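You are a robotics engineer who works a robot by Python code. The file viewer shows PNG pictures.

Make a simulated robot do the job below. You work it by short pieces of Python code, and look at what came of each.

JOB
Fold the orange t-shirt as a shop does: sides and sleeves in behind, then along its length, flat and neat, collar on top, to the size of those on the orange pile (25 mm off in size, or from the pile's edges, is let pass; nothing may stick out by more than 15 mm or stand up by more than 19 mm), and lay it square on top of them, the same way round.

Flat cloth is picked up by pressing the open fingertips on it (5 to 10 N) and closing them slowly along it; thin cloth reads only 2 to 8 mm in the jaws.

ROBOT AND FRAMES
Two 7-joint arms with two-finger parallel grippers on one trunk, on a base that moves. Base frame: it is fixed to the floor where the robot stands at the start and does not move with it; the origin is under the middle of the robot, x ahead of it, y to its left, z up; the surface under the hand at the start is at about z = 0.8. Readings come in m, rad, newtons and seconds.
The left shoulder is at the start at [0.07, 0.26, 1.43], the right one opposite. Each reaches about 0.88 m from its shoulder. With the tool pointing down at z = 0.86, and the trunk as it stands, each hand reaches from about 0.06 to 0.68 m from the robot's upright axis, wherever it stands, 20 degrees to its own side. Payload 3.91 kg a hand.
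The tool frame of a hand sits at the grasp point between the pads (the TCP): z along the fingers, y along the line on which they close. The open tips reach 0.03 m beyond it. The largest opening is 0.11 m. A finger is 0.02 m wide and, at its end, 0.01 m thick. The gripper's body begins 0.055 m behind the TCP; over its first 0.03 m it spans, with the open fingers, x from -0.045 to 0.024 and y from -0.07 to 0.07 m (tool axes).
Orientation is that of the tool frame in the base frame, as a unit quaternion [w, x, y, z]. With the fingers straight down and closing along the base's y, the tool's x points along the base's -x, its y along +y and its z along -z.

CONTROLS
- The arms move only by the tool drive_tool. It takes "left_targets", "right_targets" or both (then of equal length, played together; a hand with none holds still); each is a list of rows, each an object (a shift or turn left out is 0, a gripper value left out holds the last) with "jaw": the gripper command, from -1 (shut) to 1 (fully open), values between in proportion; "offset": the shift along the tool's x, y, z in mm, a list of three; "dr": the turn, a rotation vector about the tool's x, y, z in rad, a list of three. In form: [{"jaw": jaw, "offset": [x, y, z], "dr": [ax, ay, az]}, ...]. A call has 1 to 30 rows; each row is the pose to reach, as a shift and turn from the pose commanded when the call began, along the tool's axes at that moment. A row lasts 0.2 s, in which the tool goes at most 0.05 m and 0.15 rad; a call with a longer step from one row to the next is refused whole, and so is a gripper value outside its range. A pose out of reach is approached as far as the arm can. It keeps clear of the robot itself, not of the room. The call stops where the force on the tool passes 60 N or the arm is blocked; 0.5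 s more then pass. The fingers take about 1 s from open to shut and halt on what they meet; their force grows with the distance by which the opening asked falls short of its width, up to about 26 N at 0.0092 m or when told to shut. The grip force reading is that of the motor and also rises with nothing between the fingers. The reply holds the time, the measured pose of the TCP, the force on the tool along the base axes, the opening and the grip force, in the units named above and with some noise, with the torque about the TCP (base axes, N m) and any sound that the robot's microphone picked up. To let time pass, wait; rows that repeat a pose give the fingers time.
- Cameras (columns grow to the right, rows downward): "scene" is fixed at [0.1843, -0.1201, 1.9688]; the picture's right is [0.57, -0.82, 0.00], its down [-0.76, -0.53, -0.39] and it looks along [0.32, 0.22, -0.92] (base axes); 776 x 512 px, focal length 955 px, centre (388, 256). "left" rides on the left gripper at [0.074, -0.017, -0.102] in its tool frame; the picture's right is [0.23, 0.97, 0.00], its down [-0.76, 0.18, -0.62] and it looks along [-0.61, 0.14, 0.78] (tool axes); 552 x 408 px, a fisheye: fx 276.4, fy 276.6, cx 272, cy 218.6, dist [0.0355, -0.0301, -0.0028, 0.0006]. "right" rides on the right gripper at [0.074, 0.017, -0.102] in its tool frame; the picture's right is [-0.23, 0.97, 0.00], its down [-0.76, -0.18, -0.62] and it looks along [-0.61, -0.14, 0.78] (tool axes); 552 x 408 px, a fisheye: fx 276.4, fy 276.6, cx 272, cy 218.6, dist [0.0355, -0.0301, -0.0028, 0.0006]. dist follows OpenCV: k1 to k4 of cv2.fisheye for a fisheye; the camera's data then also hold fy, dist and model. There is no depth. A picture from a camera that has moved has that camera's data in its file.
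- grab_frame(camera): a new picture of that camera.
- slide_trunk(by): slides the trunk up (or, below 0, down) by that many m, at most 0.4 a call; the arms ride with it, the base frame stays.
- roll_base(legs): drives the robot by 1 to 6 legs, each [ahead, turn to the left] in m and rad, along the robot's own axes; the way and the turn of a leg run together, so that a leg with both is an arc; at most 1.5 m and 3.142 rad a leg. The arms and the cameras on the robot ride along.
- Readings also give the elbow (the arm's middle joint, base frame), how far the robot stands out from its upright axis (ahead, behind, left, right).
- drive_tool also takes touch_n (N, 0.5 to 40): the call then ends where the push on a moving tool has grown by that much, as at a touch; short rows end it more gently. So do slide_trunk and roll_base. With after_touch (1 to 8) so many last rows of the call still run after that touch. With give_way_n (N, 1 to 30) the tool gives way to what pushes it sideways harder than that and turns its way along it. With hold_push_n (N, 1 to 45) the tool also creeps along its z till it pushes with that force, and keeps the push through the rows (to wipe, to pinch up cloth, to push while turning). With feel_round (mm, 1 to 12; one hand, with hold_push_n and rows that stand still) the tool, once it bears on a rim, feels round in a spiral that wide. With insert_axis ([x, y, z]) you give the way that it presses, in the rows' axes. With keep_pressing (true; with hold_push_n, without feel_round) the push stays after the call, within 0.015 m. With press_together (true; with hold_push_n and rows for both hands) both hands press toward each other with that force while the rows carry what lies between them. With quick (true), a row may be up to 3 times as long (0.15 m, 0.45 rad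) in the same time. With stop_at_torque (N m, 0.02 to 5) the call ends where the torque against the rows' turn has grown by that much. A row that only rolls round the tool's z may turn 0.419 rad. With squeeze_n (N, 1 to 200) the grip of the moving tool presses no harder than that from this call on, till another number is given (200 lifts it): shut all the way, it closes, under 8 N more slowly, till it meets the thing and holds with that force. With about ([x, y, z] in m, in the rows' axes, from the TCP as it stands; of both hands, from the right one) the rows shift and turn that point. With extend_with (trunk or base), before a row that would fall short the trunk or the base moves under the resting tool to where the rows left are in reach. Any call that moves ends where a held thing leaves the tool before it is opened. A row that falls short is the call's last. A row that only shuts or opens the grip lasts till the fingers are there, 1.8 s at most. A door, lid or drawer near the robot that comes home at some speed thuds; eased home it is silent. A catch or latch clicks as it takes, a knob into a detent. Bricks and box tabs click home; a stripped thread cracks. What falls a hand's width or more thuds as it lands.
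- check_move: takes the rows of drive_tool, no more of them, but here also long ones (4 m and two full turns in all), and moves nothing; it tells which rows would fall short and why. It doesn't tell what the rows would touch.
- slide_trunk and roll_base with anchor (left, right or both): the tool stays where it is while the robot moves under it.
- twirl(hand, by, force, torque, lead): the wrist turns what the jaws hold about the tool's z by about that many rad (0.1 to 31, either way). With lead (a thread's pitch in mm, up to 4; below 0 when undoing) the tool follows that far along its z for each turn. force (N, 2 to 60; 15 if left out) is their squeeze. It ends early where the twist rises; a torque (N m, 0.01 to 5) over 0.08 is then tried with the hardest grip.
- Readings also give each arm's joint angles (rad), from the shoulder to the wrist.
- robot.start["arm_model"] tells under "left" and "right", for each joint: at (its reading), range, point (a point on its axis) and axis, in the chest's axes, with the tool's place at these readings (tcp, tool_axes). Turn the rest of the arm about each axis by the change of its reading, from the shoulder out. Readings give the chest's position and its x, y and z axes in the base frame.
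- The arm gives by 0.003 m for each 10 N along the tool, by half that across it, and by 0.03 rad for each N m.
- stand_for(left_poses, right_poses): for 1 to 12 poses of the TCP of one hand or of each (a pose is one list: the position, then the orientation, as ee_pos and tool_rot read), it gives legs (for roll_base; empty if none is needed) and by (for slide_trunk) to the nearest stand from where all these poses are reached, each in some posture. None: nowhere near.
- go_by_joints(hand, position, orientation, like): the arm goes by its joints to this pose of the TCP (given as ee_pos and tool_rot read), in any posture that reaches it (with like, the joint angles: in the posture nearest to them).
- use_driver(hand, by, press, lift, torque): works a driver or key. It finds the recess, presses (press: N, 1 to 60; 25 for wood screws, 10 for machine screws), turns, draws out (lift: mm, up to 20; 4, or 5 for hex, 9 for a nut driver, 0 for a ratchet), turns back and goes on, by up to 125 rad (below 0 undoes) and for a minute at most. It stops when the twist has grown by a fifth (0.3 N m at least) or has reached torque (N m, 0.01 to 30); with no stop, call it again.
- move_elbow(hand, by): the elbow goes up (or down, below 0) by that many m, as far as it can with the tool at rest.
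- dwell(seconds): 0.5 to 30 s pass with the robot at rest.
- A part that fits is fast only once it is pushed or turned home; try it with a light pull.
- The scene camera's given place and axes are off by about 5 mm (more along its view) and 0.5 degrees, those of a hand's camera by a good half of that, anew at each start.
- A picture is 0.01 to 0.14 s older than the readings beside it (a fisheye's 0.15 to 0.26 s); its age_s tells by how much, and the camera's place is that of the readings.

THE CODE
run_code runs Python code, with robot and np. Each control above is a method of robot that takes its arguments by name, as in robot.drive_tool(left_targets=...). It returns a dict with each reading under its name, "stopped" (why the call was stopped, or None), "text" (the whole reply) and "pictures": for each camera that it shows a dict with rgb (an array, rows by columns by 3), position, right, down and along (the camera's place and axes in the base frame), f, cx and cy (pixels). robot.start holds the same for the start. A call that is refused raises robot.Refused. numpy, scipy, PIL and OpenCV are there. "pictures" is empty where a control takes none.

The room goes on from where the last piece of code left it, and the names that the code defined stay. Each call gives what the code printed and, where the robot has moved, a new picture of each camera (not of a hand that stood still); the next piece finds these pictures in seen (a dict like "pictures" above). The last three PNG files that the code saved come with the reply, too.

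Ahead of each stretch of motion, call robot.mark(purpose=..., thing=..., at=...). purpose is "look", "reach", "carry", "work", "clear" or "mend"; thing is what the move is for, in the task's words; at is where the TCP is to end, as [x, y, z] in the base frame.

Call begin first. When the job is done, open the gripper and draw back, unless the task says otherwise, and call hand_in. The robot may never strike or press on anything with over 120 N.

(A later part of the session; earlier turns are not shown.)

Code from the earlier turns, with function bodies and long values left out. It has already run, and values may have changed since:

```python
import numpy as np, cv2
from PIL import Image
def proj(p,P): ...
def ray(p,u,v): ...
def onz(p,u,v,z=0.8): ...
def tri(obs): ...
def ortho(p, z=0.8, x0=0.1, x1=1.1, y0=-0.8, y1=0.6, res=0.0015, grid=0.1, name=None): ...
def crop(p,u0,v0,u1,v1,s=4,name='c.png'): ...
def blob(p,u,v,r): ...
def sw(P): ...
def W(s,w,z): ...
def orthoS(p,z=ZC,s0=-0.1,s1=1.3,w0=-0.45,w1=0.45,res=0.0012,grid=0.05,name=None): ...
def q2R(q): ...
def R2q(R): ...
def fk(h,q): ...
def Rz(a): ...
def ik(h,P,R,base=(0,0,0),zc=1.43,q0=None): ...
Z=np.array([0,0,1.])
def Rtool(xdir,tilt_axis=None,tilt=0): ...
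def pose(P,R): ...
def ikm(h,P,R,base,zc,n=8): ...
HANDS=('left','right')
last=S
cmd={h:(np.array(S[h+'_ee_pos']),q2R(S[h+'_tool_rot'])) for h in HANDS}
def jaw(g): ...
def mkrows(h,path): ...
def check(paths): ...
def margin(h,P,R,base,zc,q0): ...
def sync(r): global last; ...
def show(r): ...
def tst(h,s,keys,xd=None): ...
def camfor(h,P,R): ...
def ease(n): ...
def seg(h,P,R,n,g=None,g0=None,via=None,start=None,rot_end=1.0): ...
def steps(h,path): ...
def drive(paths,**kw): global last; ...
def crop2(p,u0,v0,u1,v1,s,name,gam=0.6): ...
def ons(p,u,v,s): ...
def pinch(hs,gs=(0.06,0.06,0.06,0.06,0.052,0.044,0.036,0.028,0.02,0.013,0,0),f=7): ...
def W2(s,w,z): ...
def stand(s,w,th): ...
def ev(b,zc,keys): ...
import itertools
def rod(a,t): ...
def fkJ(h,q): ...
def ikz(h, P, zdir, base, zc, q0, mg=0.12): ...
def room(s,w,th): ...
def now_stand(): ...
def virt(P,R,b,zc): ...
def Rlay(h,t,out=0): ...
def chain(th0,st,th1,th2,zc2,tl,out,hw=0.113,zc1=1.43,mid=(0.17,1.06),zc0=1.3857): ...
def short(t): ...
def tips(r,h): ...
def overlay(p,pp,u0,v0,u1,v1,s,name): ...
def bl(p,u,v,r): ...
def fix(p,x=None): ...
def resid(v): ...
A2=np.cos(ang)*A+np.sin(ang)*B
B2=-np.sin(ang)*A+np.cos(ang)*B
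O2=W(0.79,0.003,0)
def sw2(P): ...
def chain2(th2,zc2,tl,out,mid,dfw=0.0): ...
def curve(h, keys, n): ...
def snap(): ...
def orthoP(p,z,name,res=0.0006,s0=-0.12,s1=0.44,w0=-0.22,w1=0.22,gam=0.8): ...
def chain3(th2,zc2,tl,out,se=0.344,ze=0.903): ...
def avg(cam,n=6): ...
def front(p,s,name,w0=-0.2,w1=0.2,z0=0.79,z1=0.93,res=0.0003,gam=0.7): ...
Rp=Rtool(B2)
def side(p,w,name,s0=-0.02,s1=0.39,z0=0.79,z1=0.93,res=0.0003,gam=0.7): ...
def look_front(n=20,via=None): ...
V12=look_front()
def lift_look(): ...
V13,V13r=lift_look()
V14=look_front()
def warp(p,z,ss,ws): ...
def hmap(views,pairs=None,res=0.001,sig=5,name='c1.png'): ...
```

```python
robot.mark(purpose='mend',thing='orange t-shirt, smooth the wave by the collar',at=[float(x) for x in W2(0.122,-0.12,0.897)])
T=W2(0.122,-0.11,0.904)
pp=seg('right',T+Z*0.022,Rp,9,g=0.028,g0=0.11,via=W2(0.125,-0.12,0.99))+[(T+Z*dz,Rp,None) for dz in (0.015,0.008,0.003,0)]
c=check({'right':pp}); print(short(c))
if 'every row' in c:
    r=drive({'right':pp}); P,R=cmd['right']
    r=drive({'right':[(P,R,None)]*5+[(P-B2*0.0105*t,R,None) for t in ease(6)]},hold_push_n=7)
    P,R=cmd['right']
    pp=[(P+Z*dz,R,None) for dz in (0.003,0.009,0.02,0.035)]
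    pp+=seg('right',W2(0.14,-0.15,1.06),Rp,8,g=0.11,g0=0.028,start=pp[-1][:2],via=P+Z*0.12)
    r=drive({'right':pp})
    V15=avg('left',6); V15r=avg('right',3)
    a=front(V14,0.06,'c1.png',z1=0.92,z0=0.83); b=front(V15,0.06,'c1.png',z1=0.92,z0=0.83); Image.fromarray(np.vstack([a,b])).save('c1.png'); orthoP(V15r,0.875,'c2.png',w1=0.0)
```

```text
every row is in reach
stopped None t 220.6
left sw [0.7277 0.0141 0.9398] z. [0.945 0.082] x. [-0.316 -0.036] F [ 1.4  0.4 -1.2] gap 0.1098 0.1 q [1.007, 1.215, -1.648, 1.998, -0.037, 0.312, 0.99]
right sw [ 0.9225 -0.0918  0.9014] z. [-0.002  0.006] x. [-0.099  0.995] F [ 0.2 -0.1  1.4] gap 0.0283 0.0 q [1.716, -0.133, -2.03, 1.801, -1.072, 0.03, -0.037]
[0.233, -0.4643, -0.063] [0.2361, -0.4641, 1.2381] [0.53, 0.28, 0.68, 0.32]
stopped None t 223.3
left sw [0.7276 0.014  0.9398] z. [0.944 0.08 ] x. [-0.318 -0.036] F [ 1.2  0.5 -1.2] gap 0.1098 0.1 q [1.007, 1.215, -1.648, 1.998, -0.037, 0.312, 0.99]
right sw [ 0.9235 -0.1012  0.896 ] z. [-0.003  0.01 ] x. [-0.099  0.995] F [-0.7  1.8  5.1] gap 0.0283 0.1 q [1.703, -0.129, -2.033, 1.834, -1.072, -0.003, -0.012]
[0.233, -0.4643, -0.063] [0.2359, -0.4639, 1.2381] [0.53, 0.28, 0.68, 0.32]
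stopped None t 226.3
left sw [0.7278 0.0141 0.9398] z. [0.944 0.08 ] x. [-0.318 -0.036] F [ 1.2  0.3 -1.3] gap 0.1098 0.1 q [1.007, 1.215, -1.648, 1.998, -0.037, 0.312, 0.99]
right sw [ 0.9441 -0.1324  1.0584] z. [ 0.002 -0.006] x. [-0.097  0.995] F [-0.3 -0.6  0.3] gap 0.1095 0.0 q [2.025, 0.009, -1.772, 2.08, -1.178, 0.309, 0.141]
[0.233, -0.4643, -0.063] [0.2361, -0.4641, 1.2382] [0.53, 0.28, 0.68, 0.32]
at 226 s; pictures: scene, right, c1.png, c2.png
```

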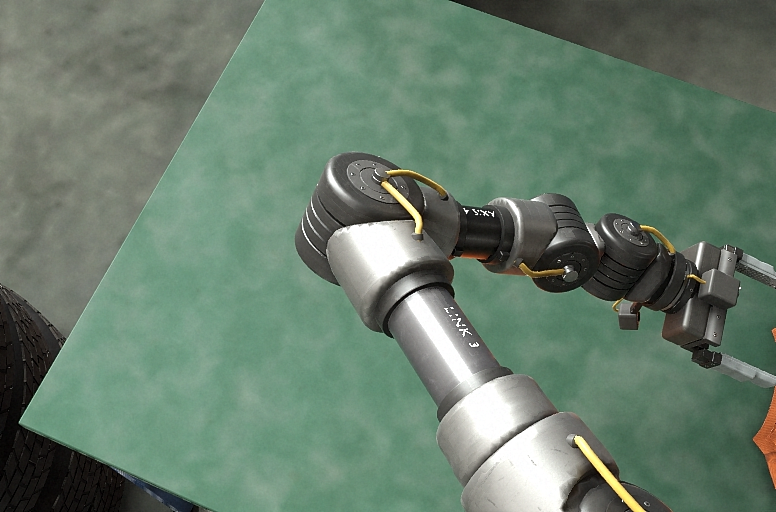

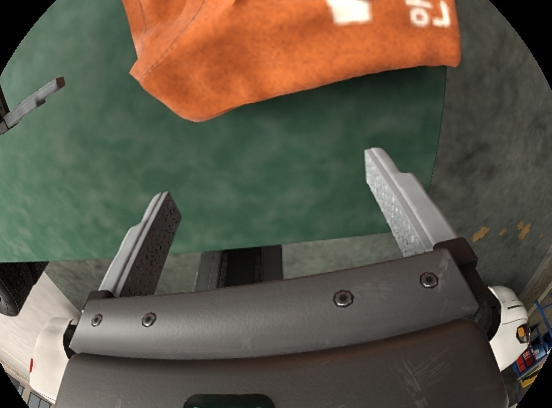

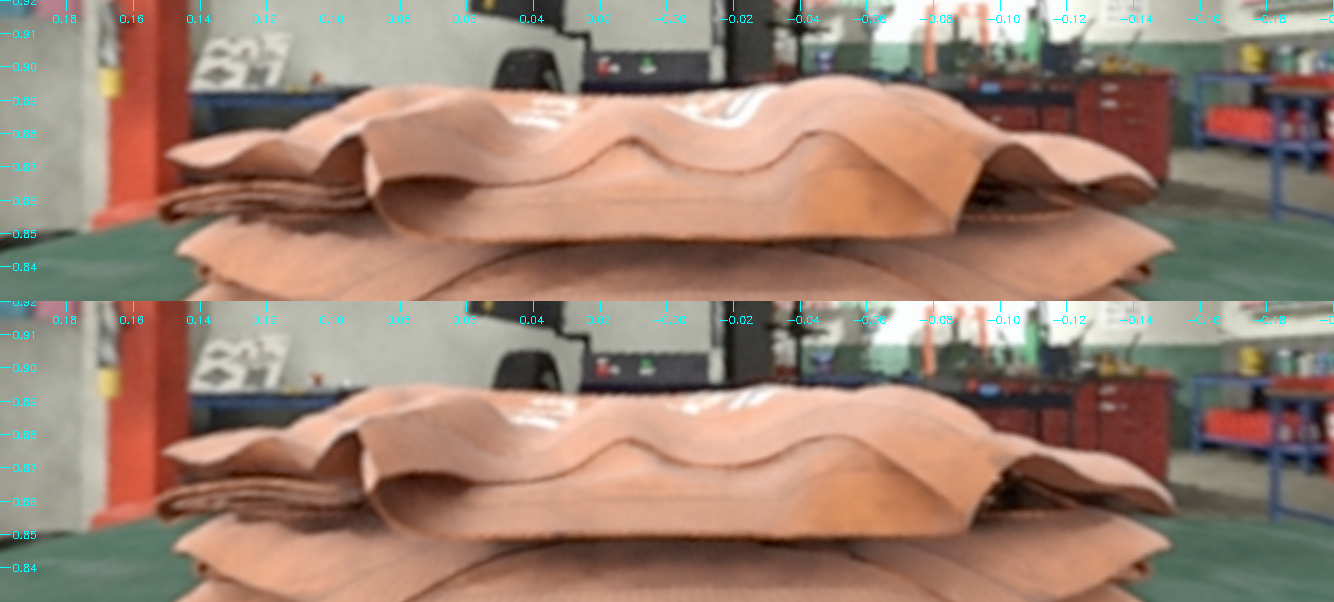

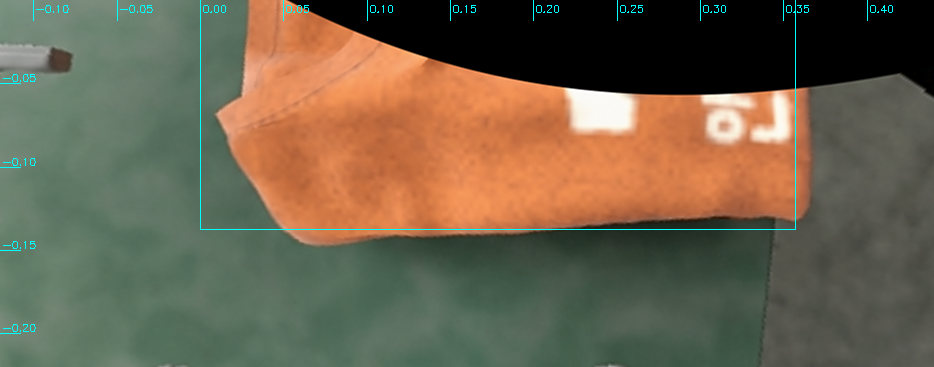

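```python
from PIL import Image
for c in ['scene','left','right']:
    r=robot.grab_frame(camera=c)
    p=r['pictures'][c]
    Image.fromarray(p['rgb']).resize((p['rgb'].shape[1]*2,p['rgb'].shape[0]*2),Image.LANCZOS).save(f'now_{c}.png')
print(r['text'][:1500])
```

```text
taken
at 226 s; pictures: now_scene.png, now_left.png, now_right.png
```

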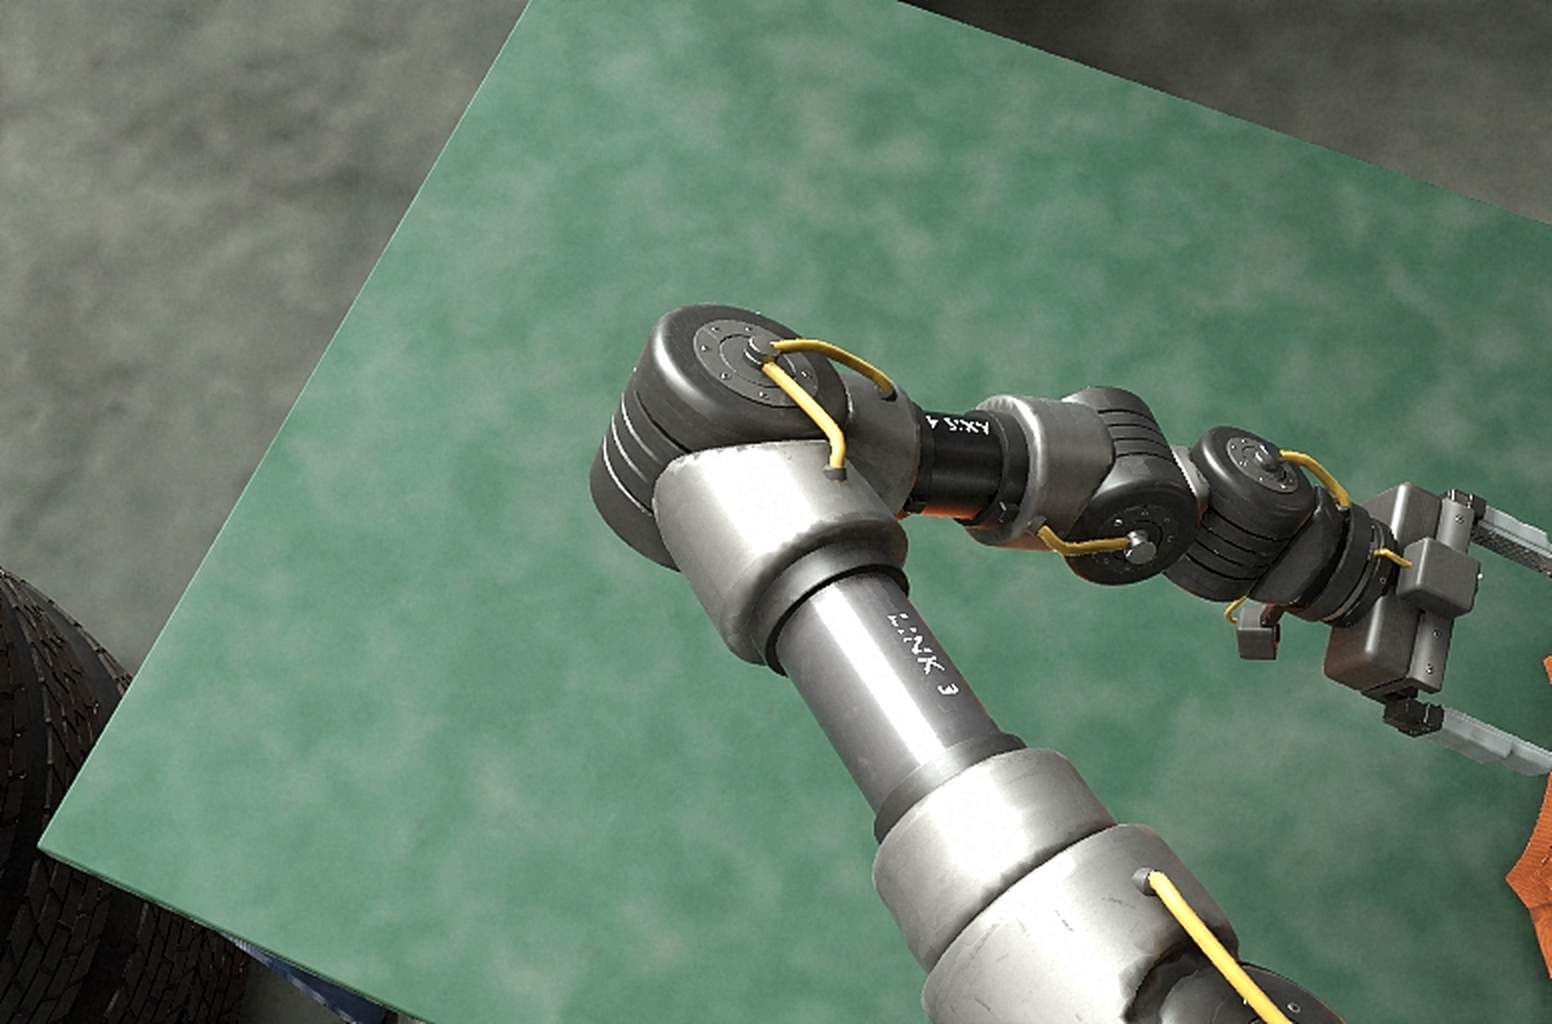

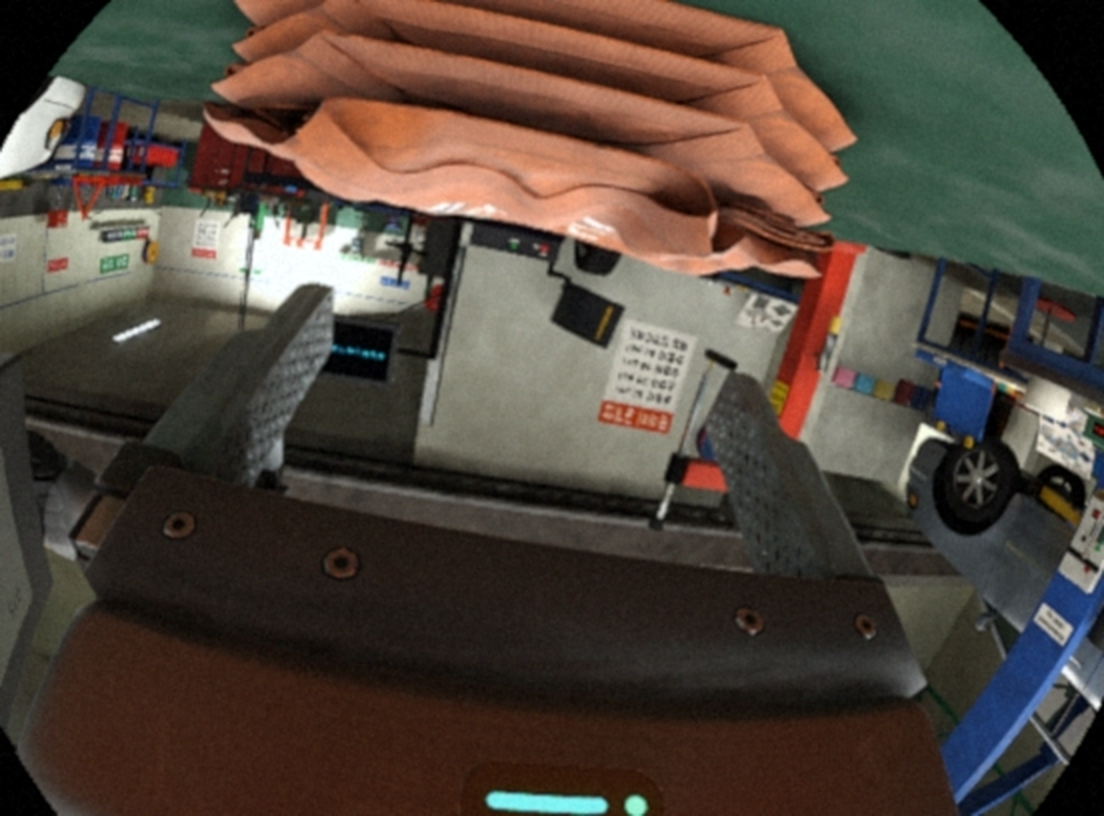

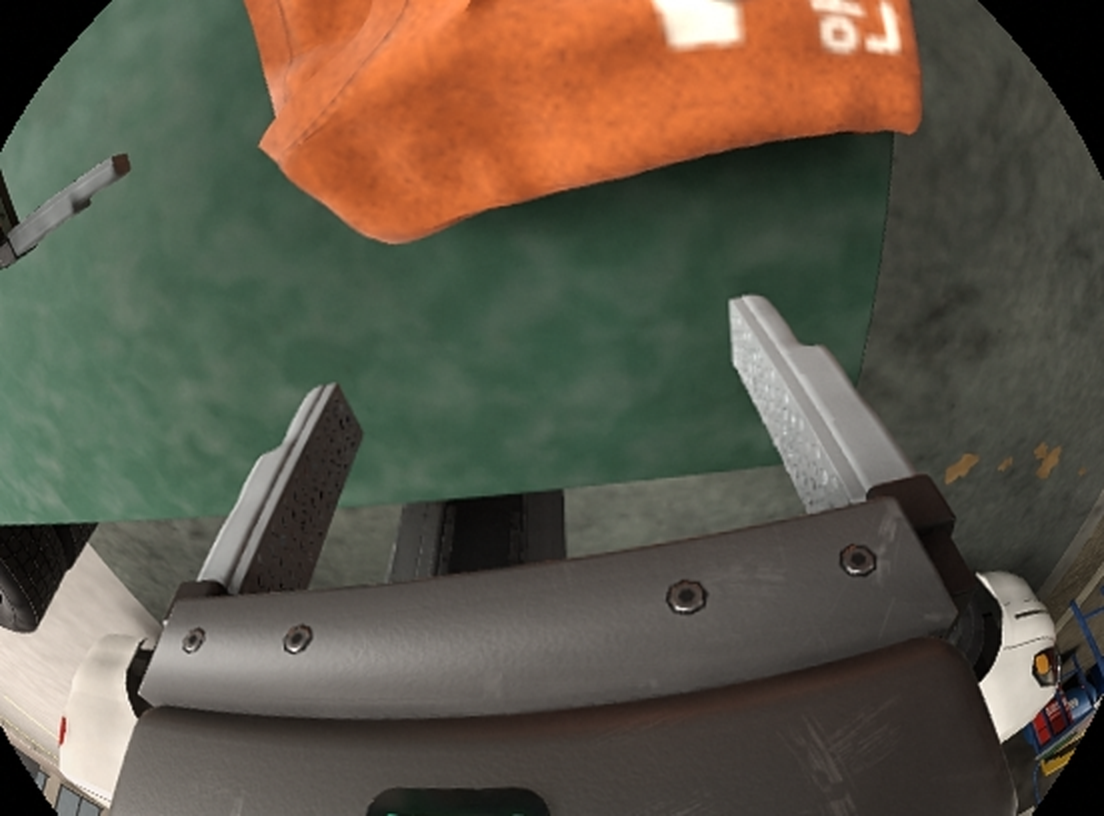

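```python
VF=avg('left',8); VR=avg('right',8)
print(sw2(fix(VF)['position']), sw2(fix(VR)['position']))
front(VF,0.07,'f1.png'); orthoP(VR,0.865,'c2.png',w1=0.0,res=0.0004)
```

```text
[-0.18220406  0.00373049  0.90040211] [ 0.16116924 -0.07296478  1.15836382]
at 226 s; pictures: f1.png, c2.png
```

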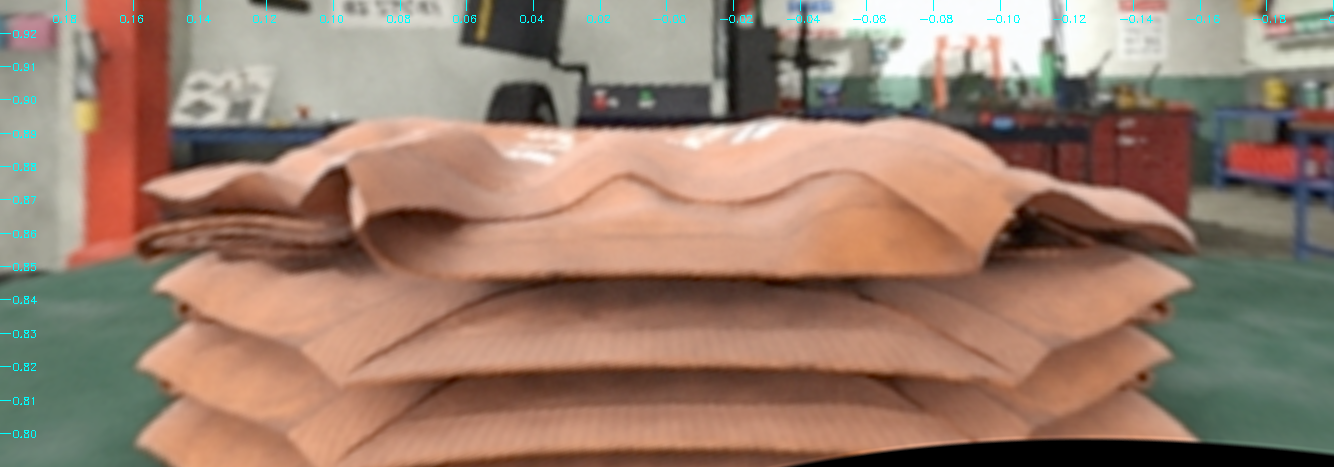

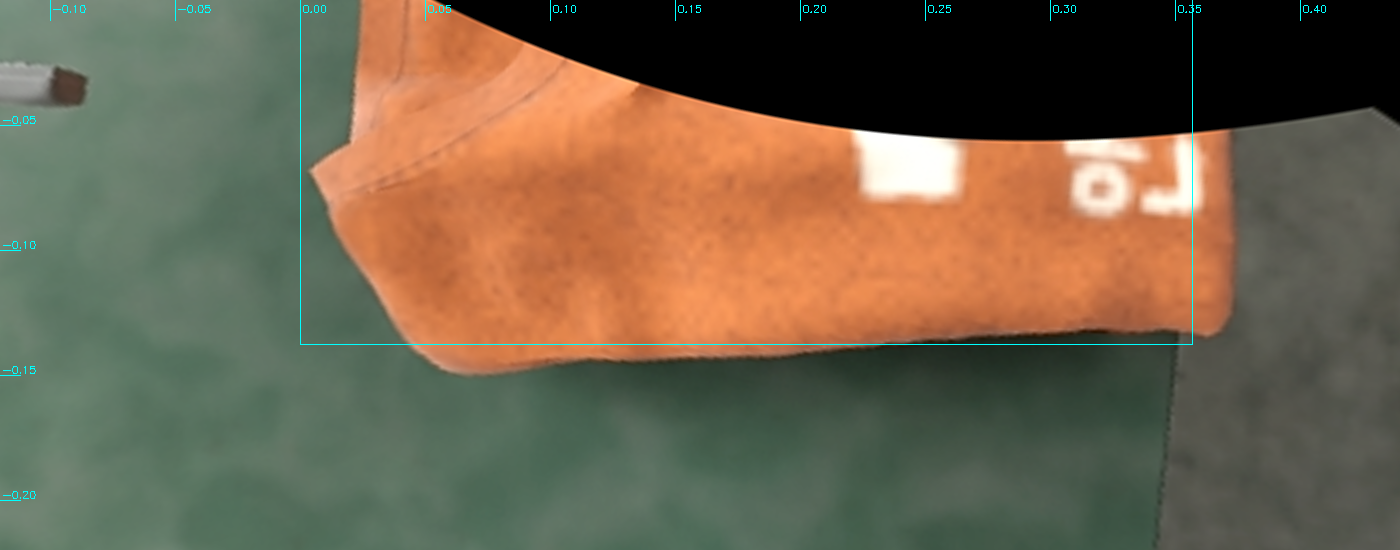

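```python
vs=[(k,v) for k,v in list(globals().items()) if isinstance(v,dict) and 'rgb' in v and 'position' in v]
for k,v in vs[-40:]:
    try: print(k,v.get('name'),np.round(sw2(np.array(v['position'])),3))
    except Exception as e: print(k,e)
print(last['text'][:2500])
```

```text
sc scene [-0.348 -0.438  1.969]
rc right [-0.275 -0.074  1.175]
lc left [-0.703 -0.108  1.211]
p None [ 0.157 -0.075  1.16 ]
pl left [0.237 0.154 1.21 ]
pr right [ 0.331 -0.074  1.199]
V1 left [-0.182  0.002  0.919]
V2 left [0.084 0.263 1.032]
V2r right [ 0.118 -0.116  1.033]
V3 left [0.094 0.207 0.998]
V3r right [ 0.129 -0.06   0.997]
V4 left [0.094 0.262 1.032]
V4r right [ 0.129 -0.116  1.032]
V5 left [0.123 0.144 1.203]
V5r right [ 0.158 -0.116  1.162]
V6 left [0.085 0.199 0.999]
V6r right [ 0.121 -0.049  0.999]
V7 left [0.124 0.144 1.203]
V7r right [ 0.157 -0.117  1.163]
V8 left [-0.178 -0.002  0.904]
V9 left [0.081 0.2   1.007]
V9r right [ 0.131 -0.044  1.008]
V10 left [0.072 0.179 1.004]
V10r right [ 0.131 -0.029  1.005]
Va left [0.091 0.198 1.005]
Var right [ 0.131 -0.043  1.007]
Vb left [0.067 0.177 1.   ]
Vbr right [ 0.105 -0.031  0.999]
V11 left [0.125 0.145 1.197]
V11r right [ 0.158 -0.094  1.16 ]
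V12 left [-0.18  -0.001  0.905]
V13 left [0.114 0.147 1.198]
V13r right [ 0.159 -0.095  1.16 ]
V14 left [-0.182  0.     0.902]
V15 left [-0.182  0.     0.902]
V15r right [ 0.157 -0.075  1.16 ]
VF left [-0.182  0.     0.902]
VR right [ 0.157 -0.075  1.16 ]
time_s: 226.3
left_ee_pos: [0.7068, -0.2518, 0.9398]
left_tool_rot: [0.468, 0.479, 0.656, -0.348]
left_wrist_force: [0.6, -1.1, -1.3]
left_moment: [-0.13, -0.01, -0.03]
left_finger_gap: 0.1098
left_finger_force: 0.1
left_joint angles: [1.007, 1.215, -1.648, 1.998, -0.037, 0.312, 0.99]
left_elbow: [0.475, 0.127, 1.15]
right_ee_pos: [0.6102, -0.4945, 1.0584]
right_tool_rot: [0.001, 0.988, 0.156, -0.003]
right_wrist_force: [-0.7, 0.2, 0.3]
right_moment: [-0.02, -0.09, -0.02]
right_finger_gap: 0.1095
right_finger_force: 0.0
right_joint angles: [2.025, 0.009, -1.772, 2.08, -1.178, 0.309, 0.141]
right_elbow: [0.635, -0.721, 1.399]
right joints allow a turn about the tool's z of: [2.793, -3.142]
trunk travel left (down, up): [-0.748, 0.192]
robot x, y, heading: [0.233, -0.4643, -0.063]
stands out: [0.53, 0.28, 0.68, 0.32]
chest position: [0.2361, -0.4641, 1.2382]
chest axes: [[0.9983, -0.0586, -0.0002], [0.0586, 0.9983, -0.0002], [0.0002, 0.0002, 1.0]]
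at 226 s; pictures: none, as the robot has not moved
```

```python
orthoP(V13,0.872,'c1.png',res=0.0004,s0=-0.04,s1=0.42,w0=-0.19,w1=0.19)
a=front(V12,0.07,'x.png'); b=front(V14,0.07,'x.png'); c=front(VF,0.07,'x.png')
Image.fromarray(np.vstack([a[:350],b[:350],c[:350]])).save('f1.png')
H,Q=hmap([V13,V13r],name='h1.png')
```

```text
cover 0.12451923076923077 pct [0.857 0.879 0.889 0.893 0.898 0.902]
at 226 s; pictures: x.png, f1.png, h1.png
```

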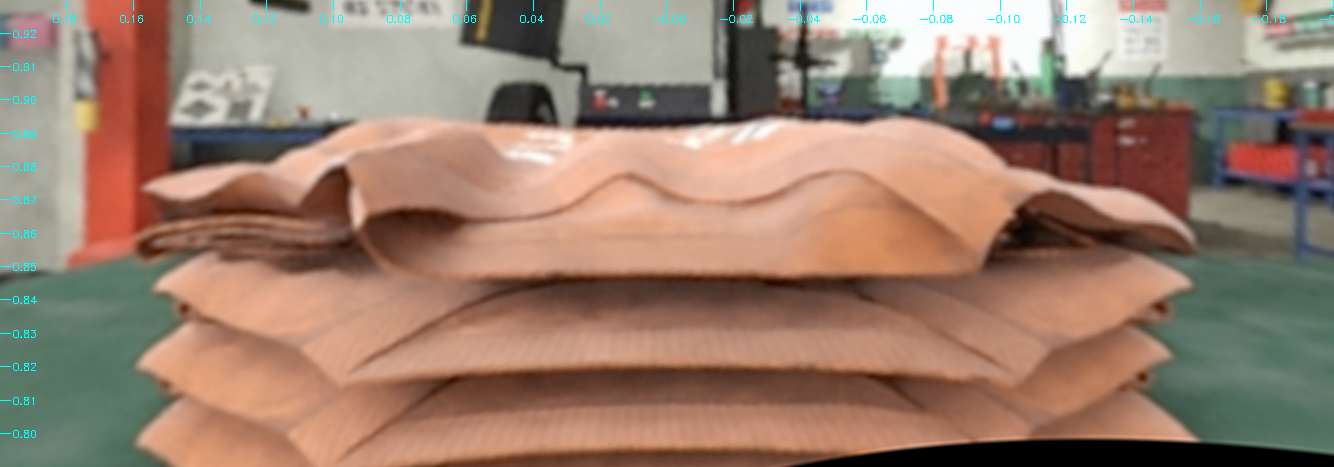

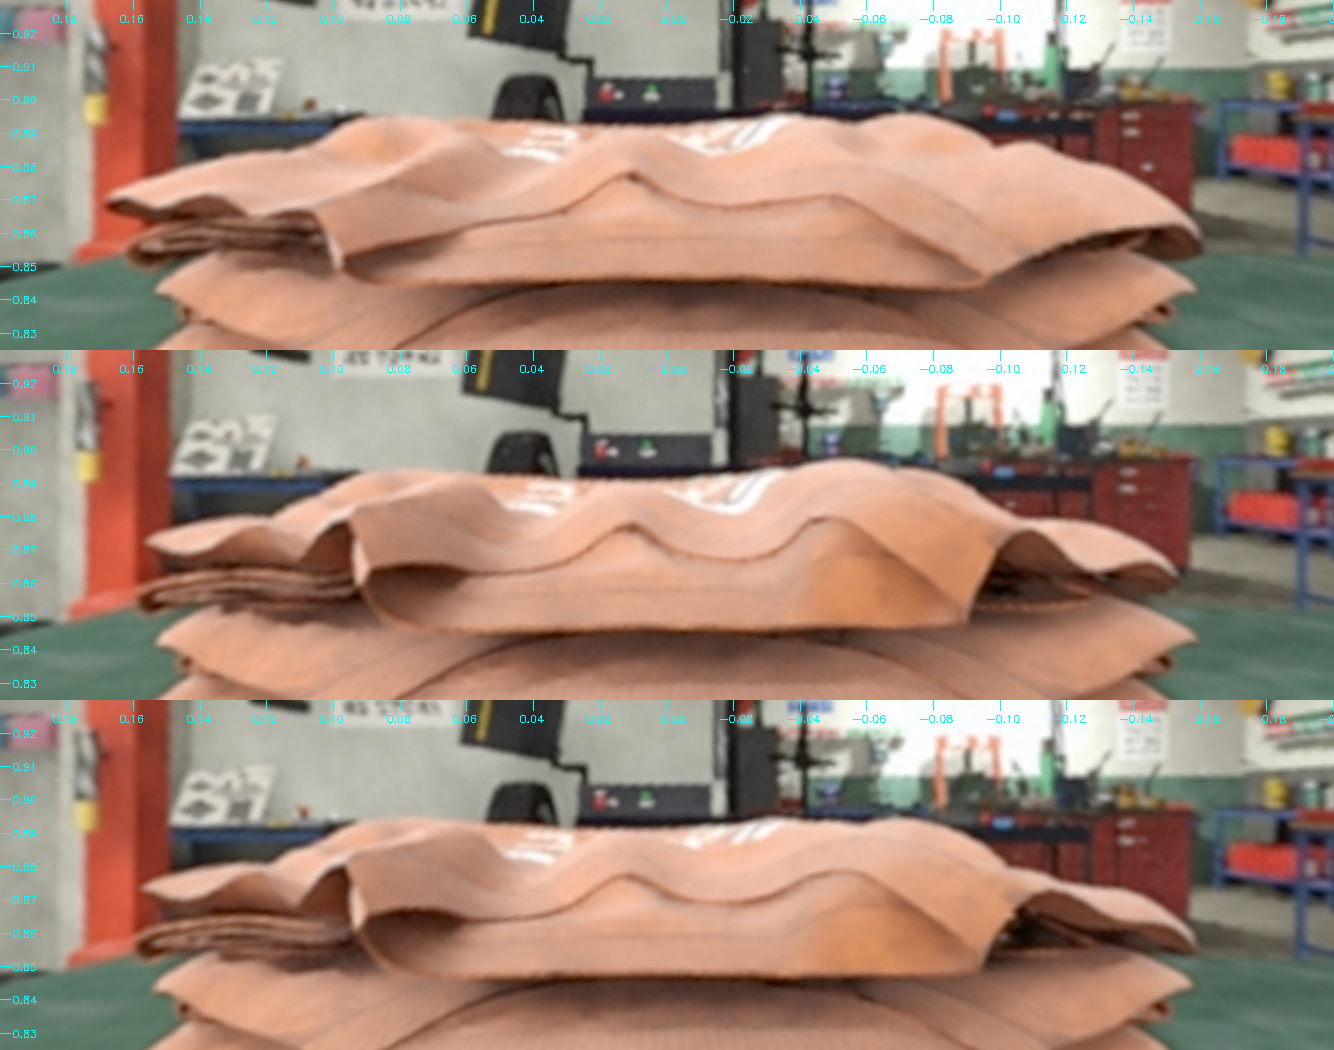

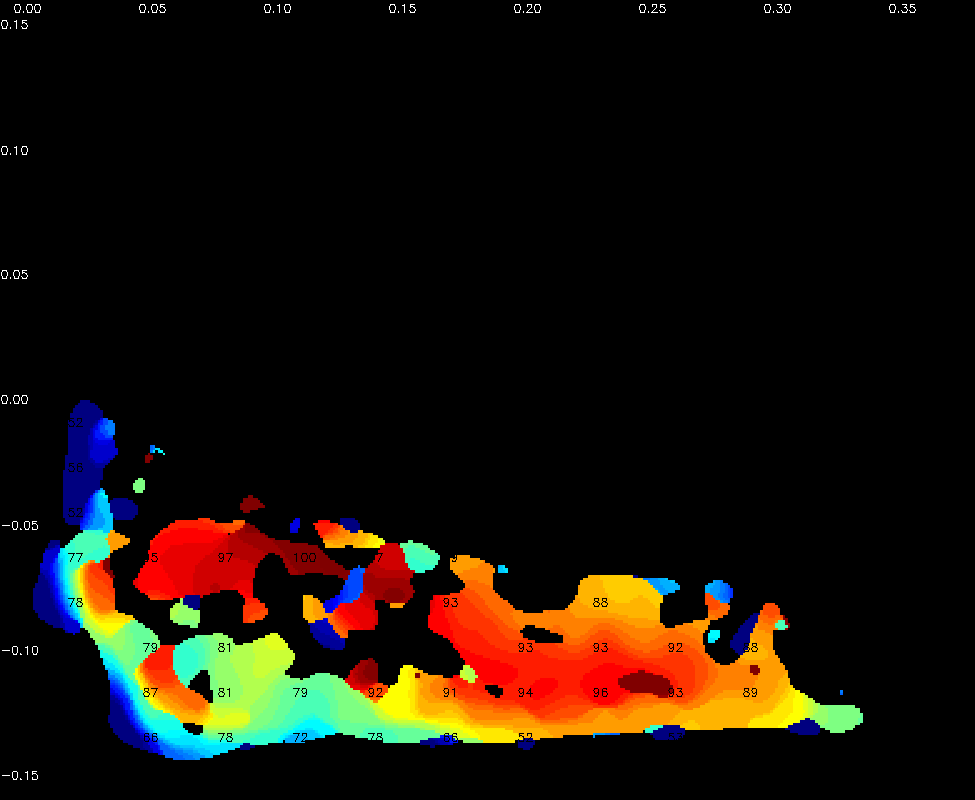

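```python
T=W2(0.13,0.072,1.10)
pp=seg('left',T,Rp,20,via=W2(-0.04,0.06,1.08))
c=check({'left':pp}); print(steps('left',pp),short(c))
if 'every row' in c:
    robot.mark(purpose='clear',thing='orange t-shirt on the orange pile',at=[float(x) for x in T])
    drive({'left':pp})
    VT=avg('left',8); VTr=avg('right',6)
    orthoP(VT,0.872,'c1.png',res=0.0004,s0=-0.06,s1=0.42,w0=-0.19,w1=0.19)
    H,Q=hmap([VT,VTr],name='h1.png')
```

```text
(np.float64(0.02), 0.128) every row is in reach
stopped None t 230.8
left sw [0.9126 0.0882 1.0963] z. [-0.005 -0.012] x. [-0.097  0.995] F [ 0.   0.  -0.3] gap 0.1098 0.0 q [2.061, 0.065, -2.073, 1.363, -1.22, 0.585, 0.075]
right sw [ 0.9442 -0.1324  1.0582] z. [ 0.004 -0.008] x. [-0.097  0.995] F [-0.6 -0.2  0.2] gap 0.1095 0.0 q [2.025, 0.007, -1.772, 2.079, -1.178, 0.311, 0.141]
[0.233, -0.4643, -0.063] [0.236, -0.4644, 1.2375] [0.67, 0.28, 0.33, 0.32]
cover 0.18732371794871794 pct [0.858 0.875 0.887 0.891 0.894 0.903]
at 231 s; pictures: scene, left, c1.png, h1.png
```

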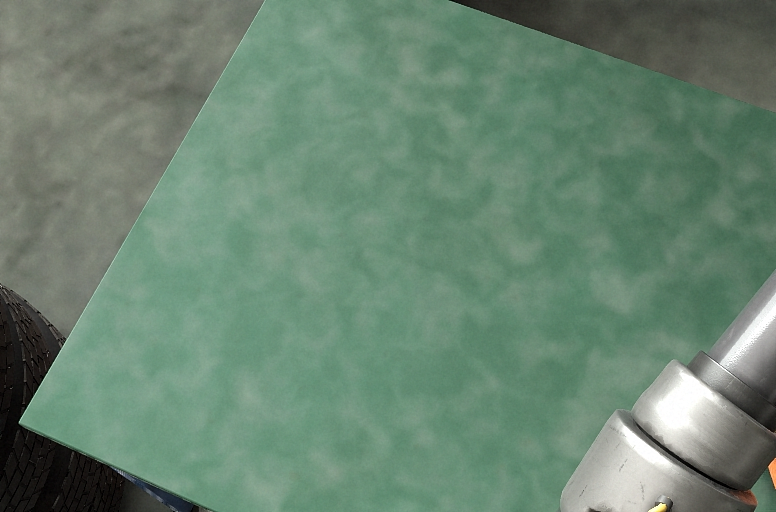

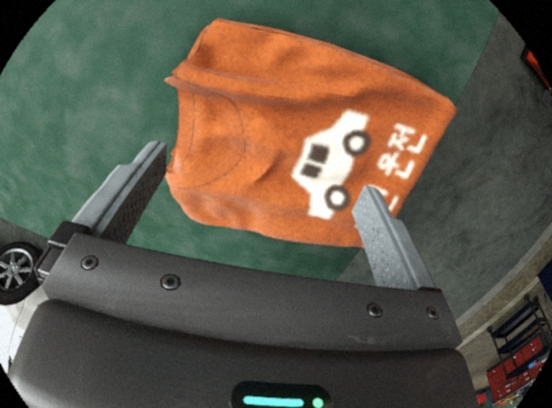

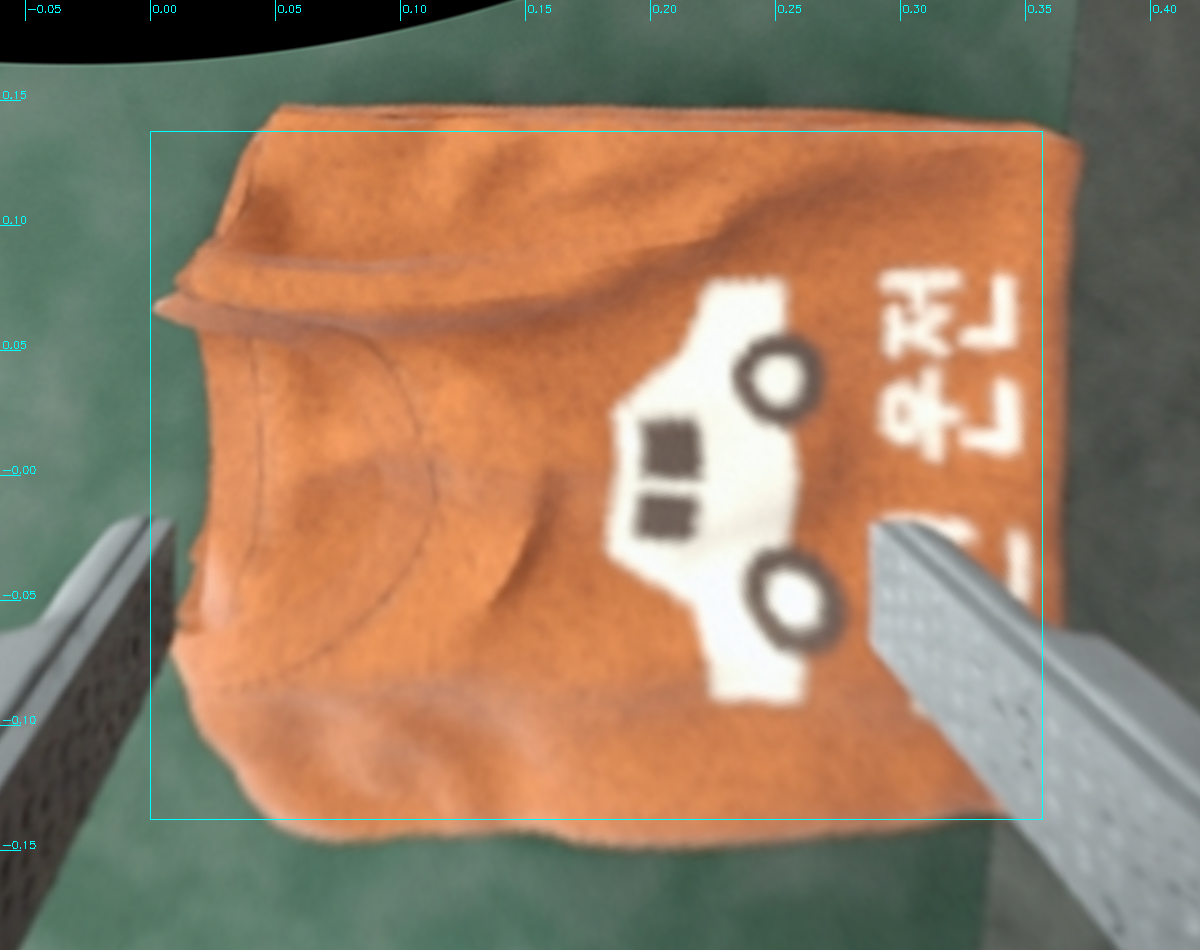

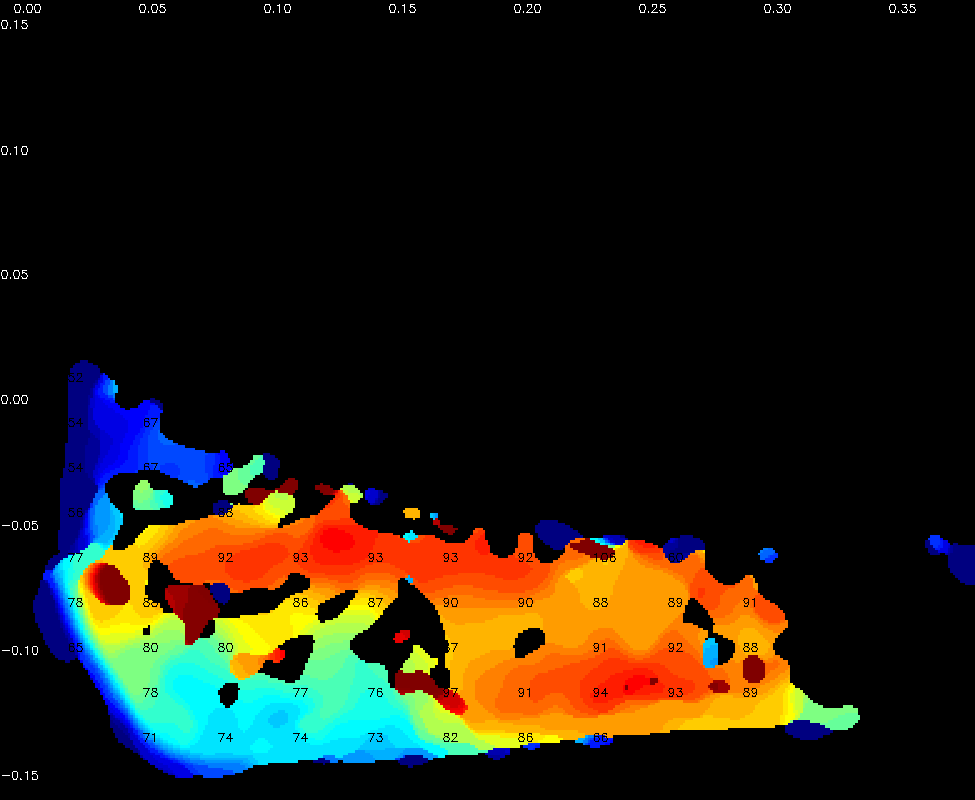

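Request:
hand_in()

```text
Handed in.
```

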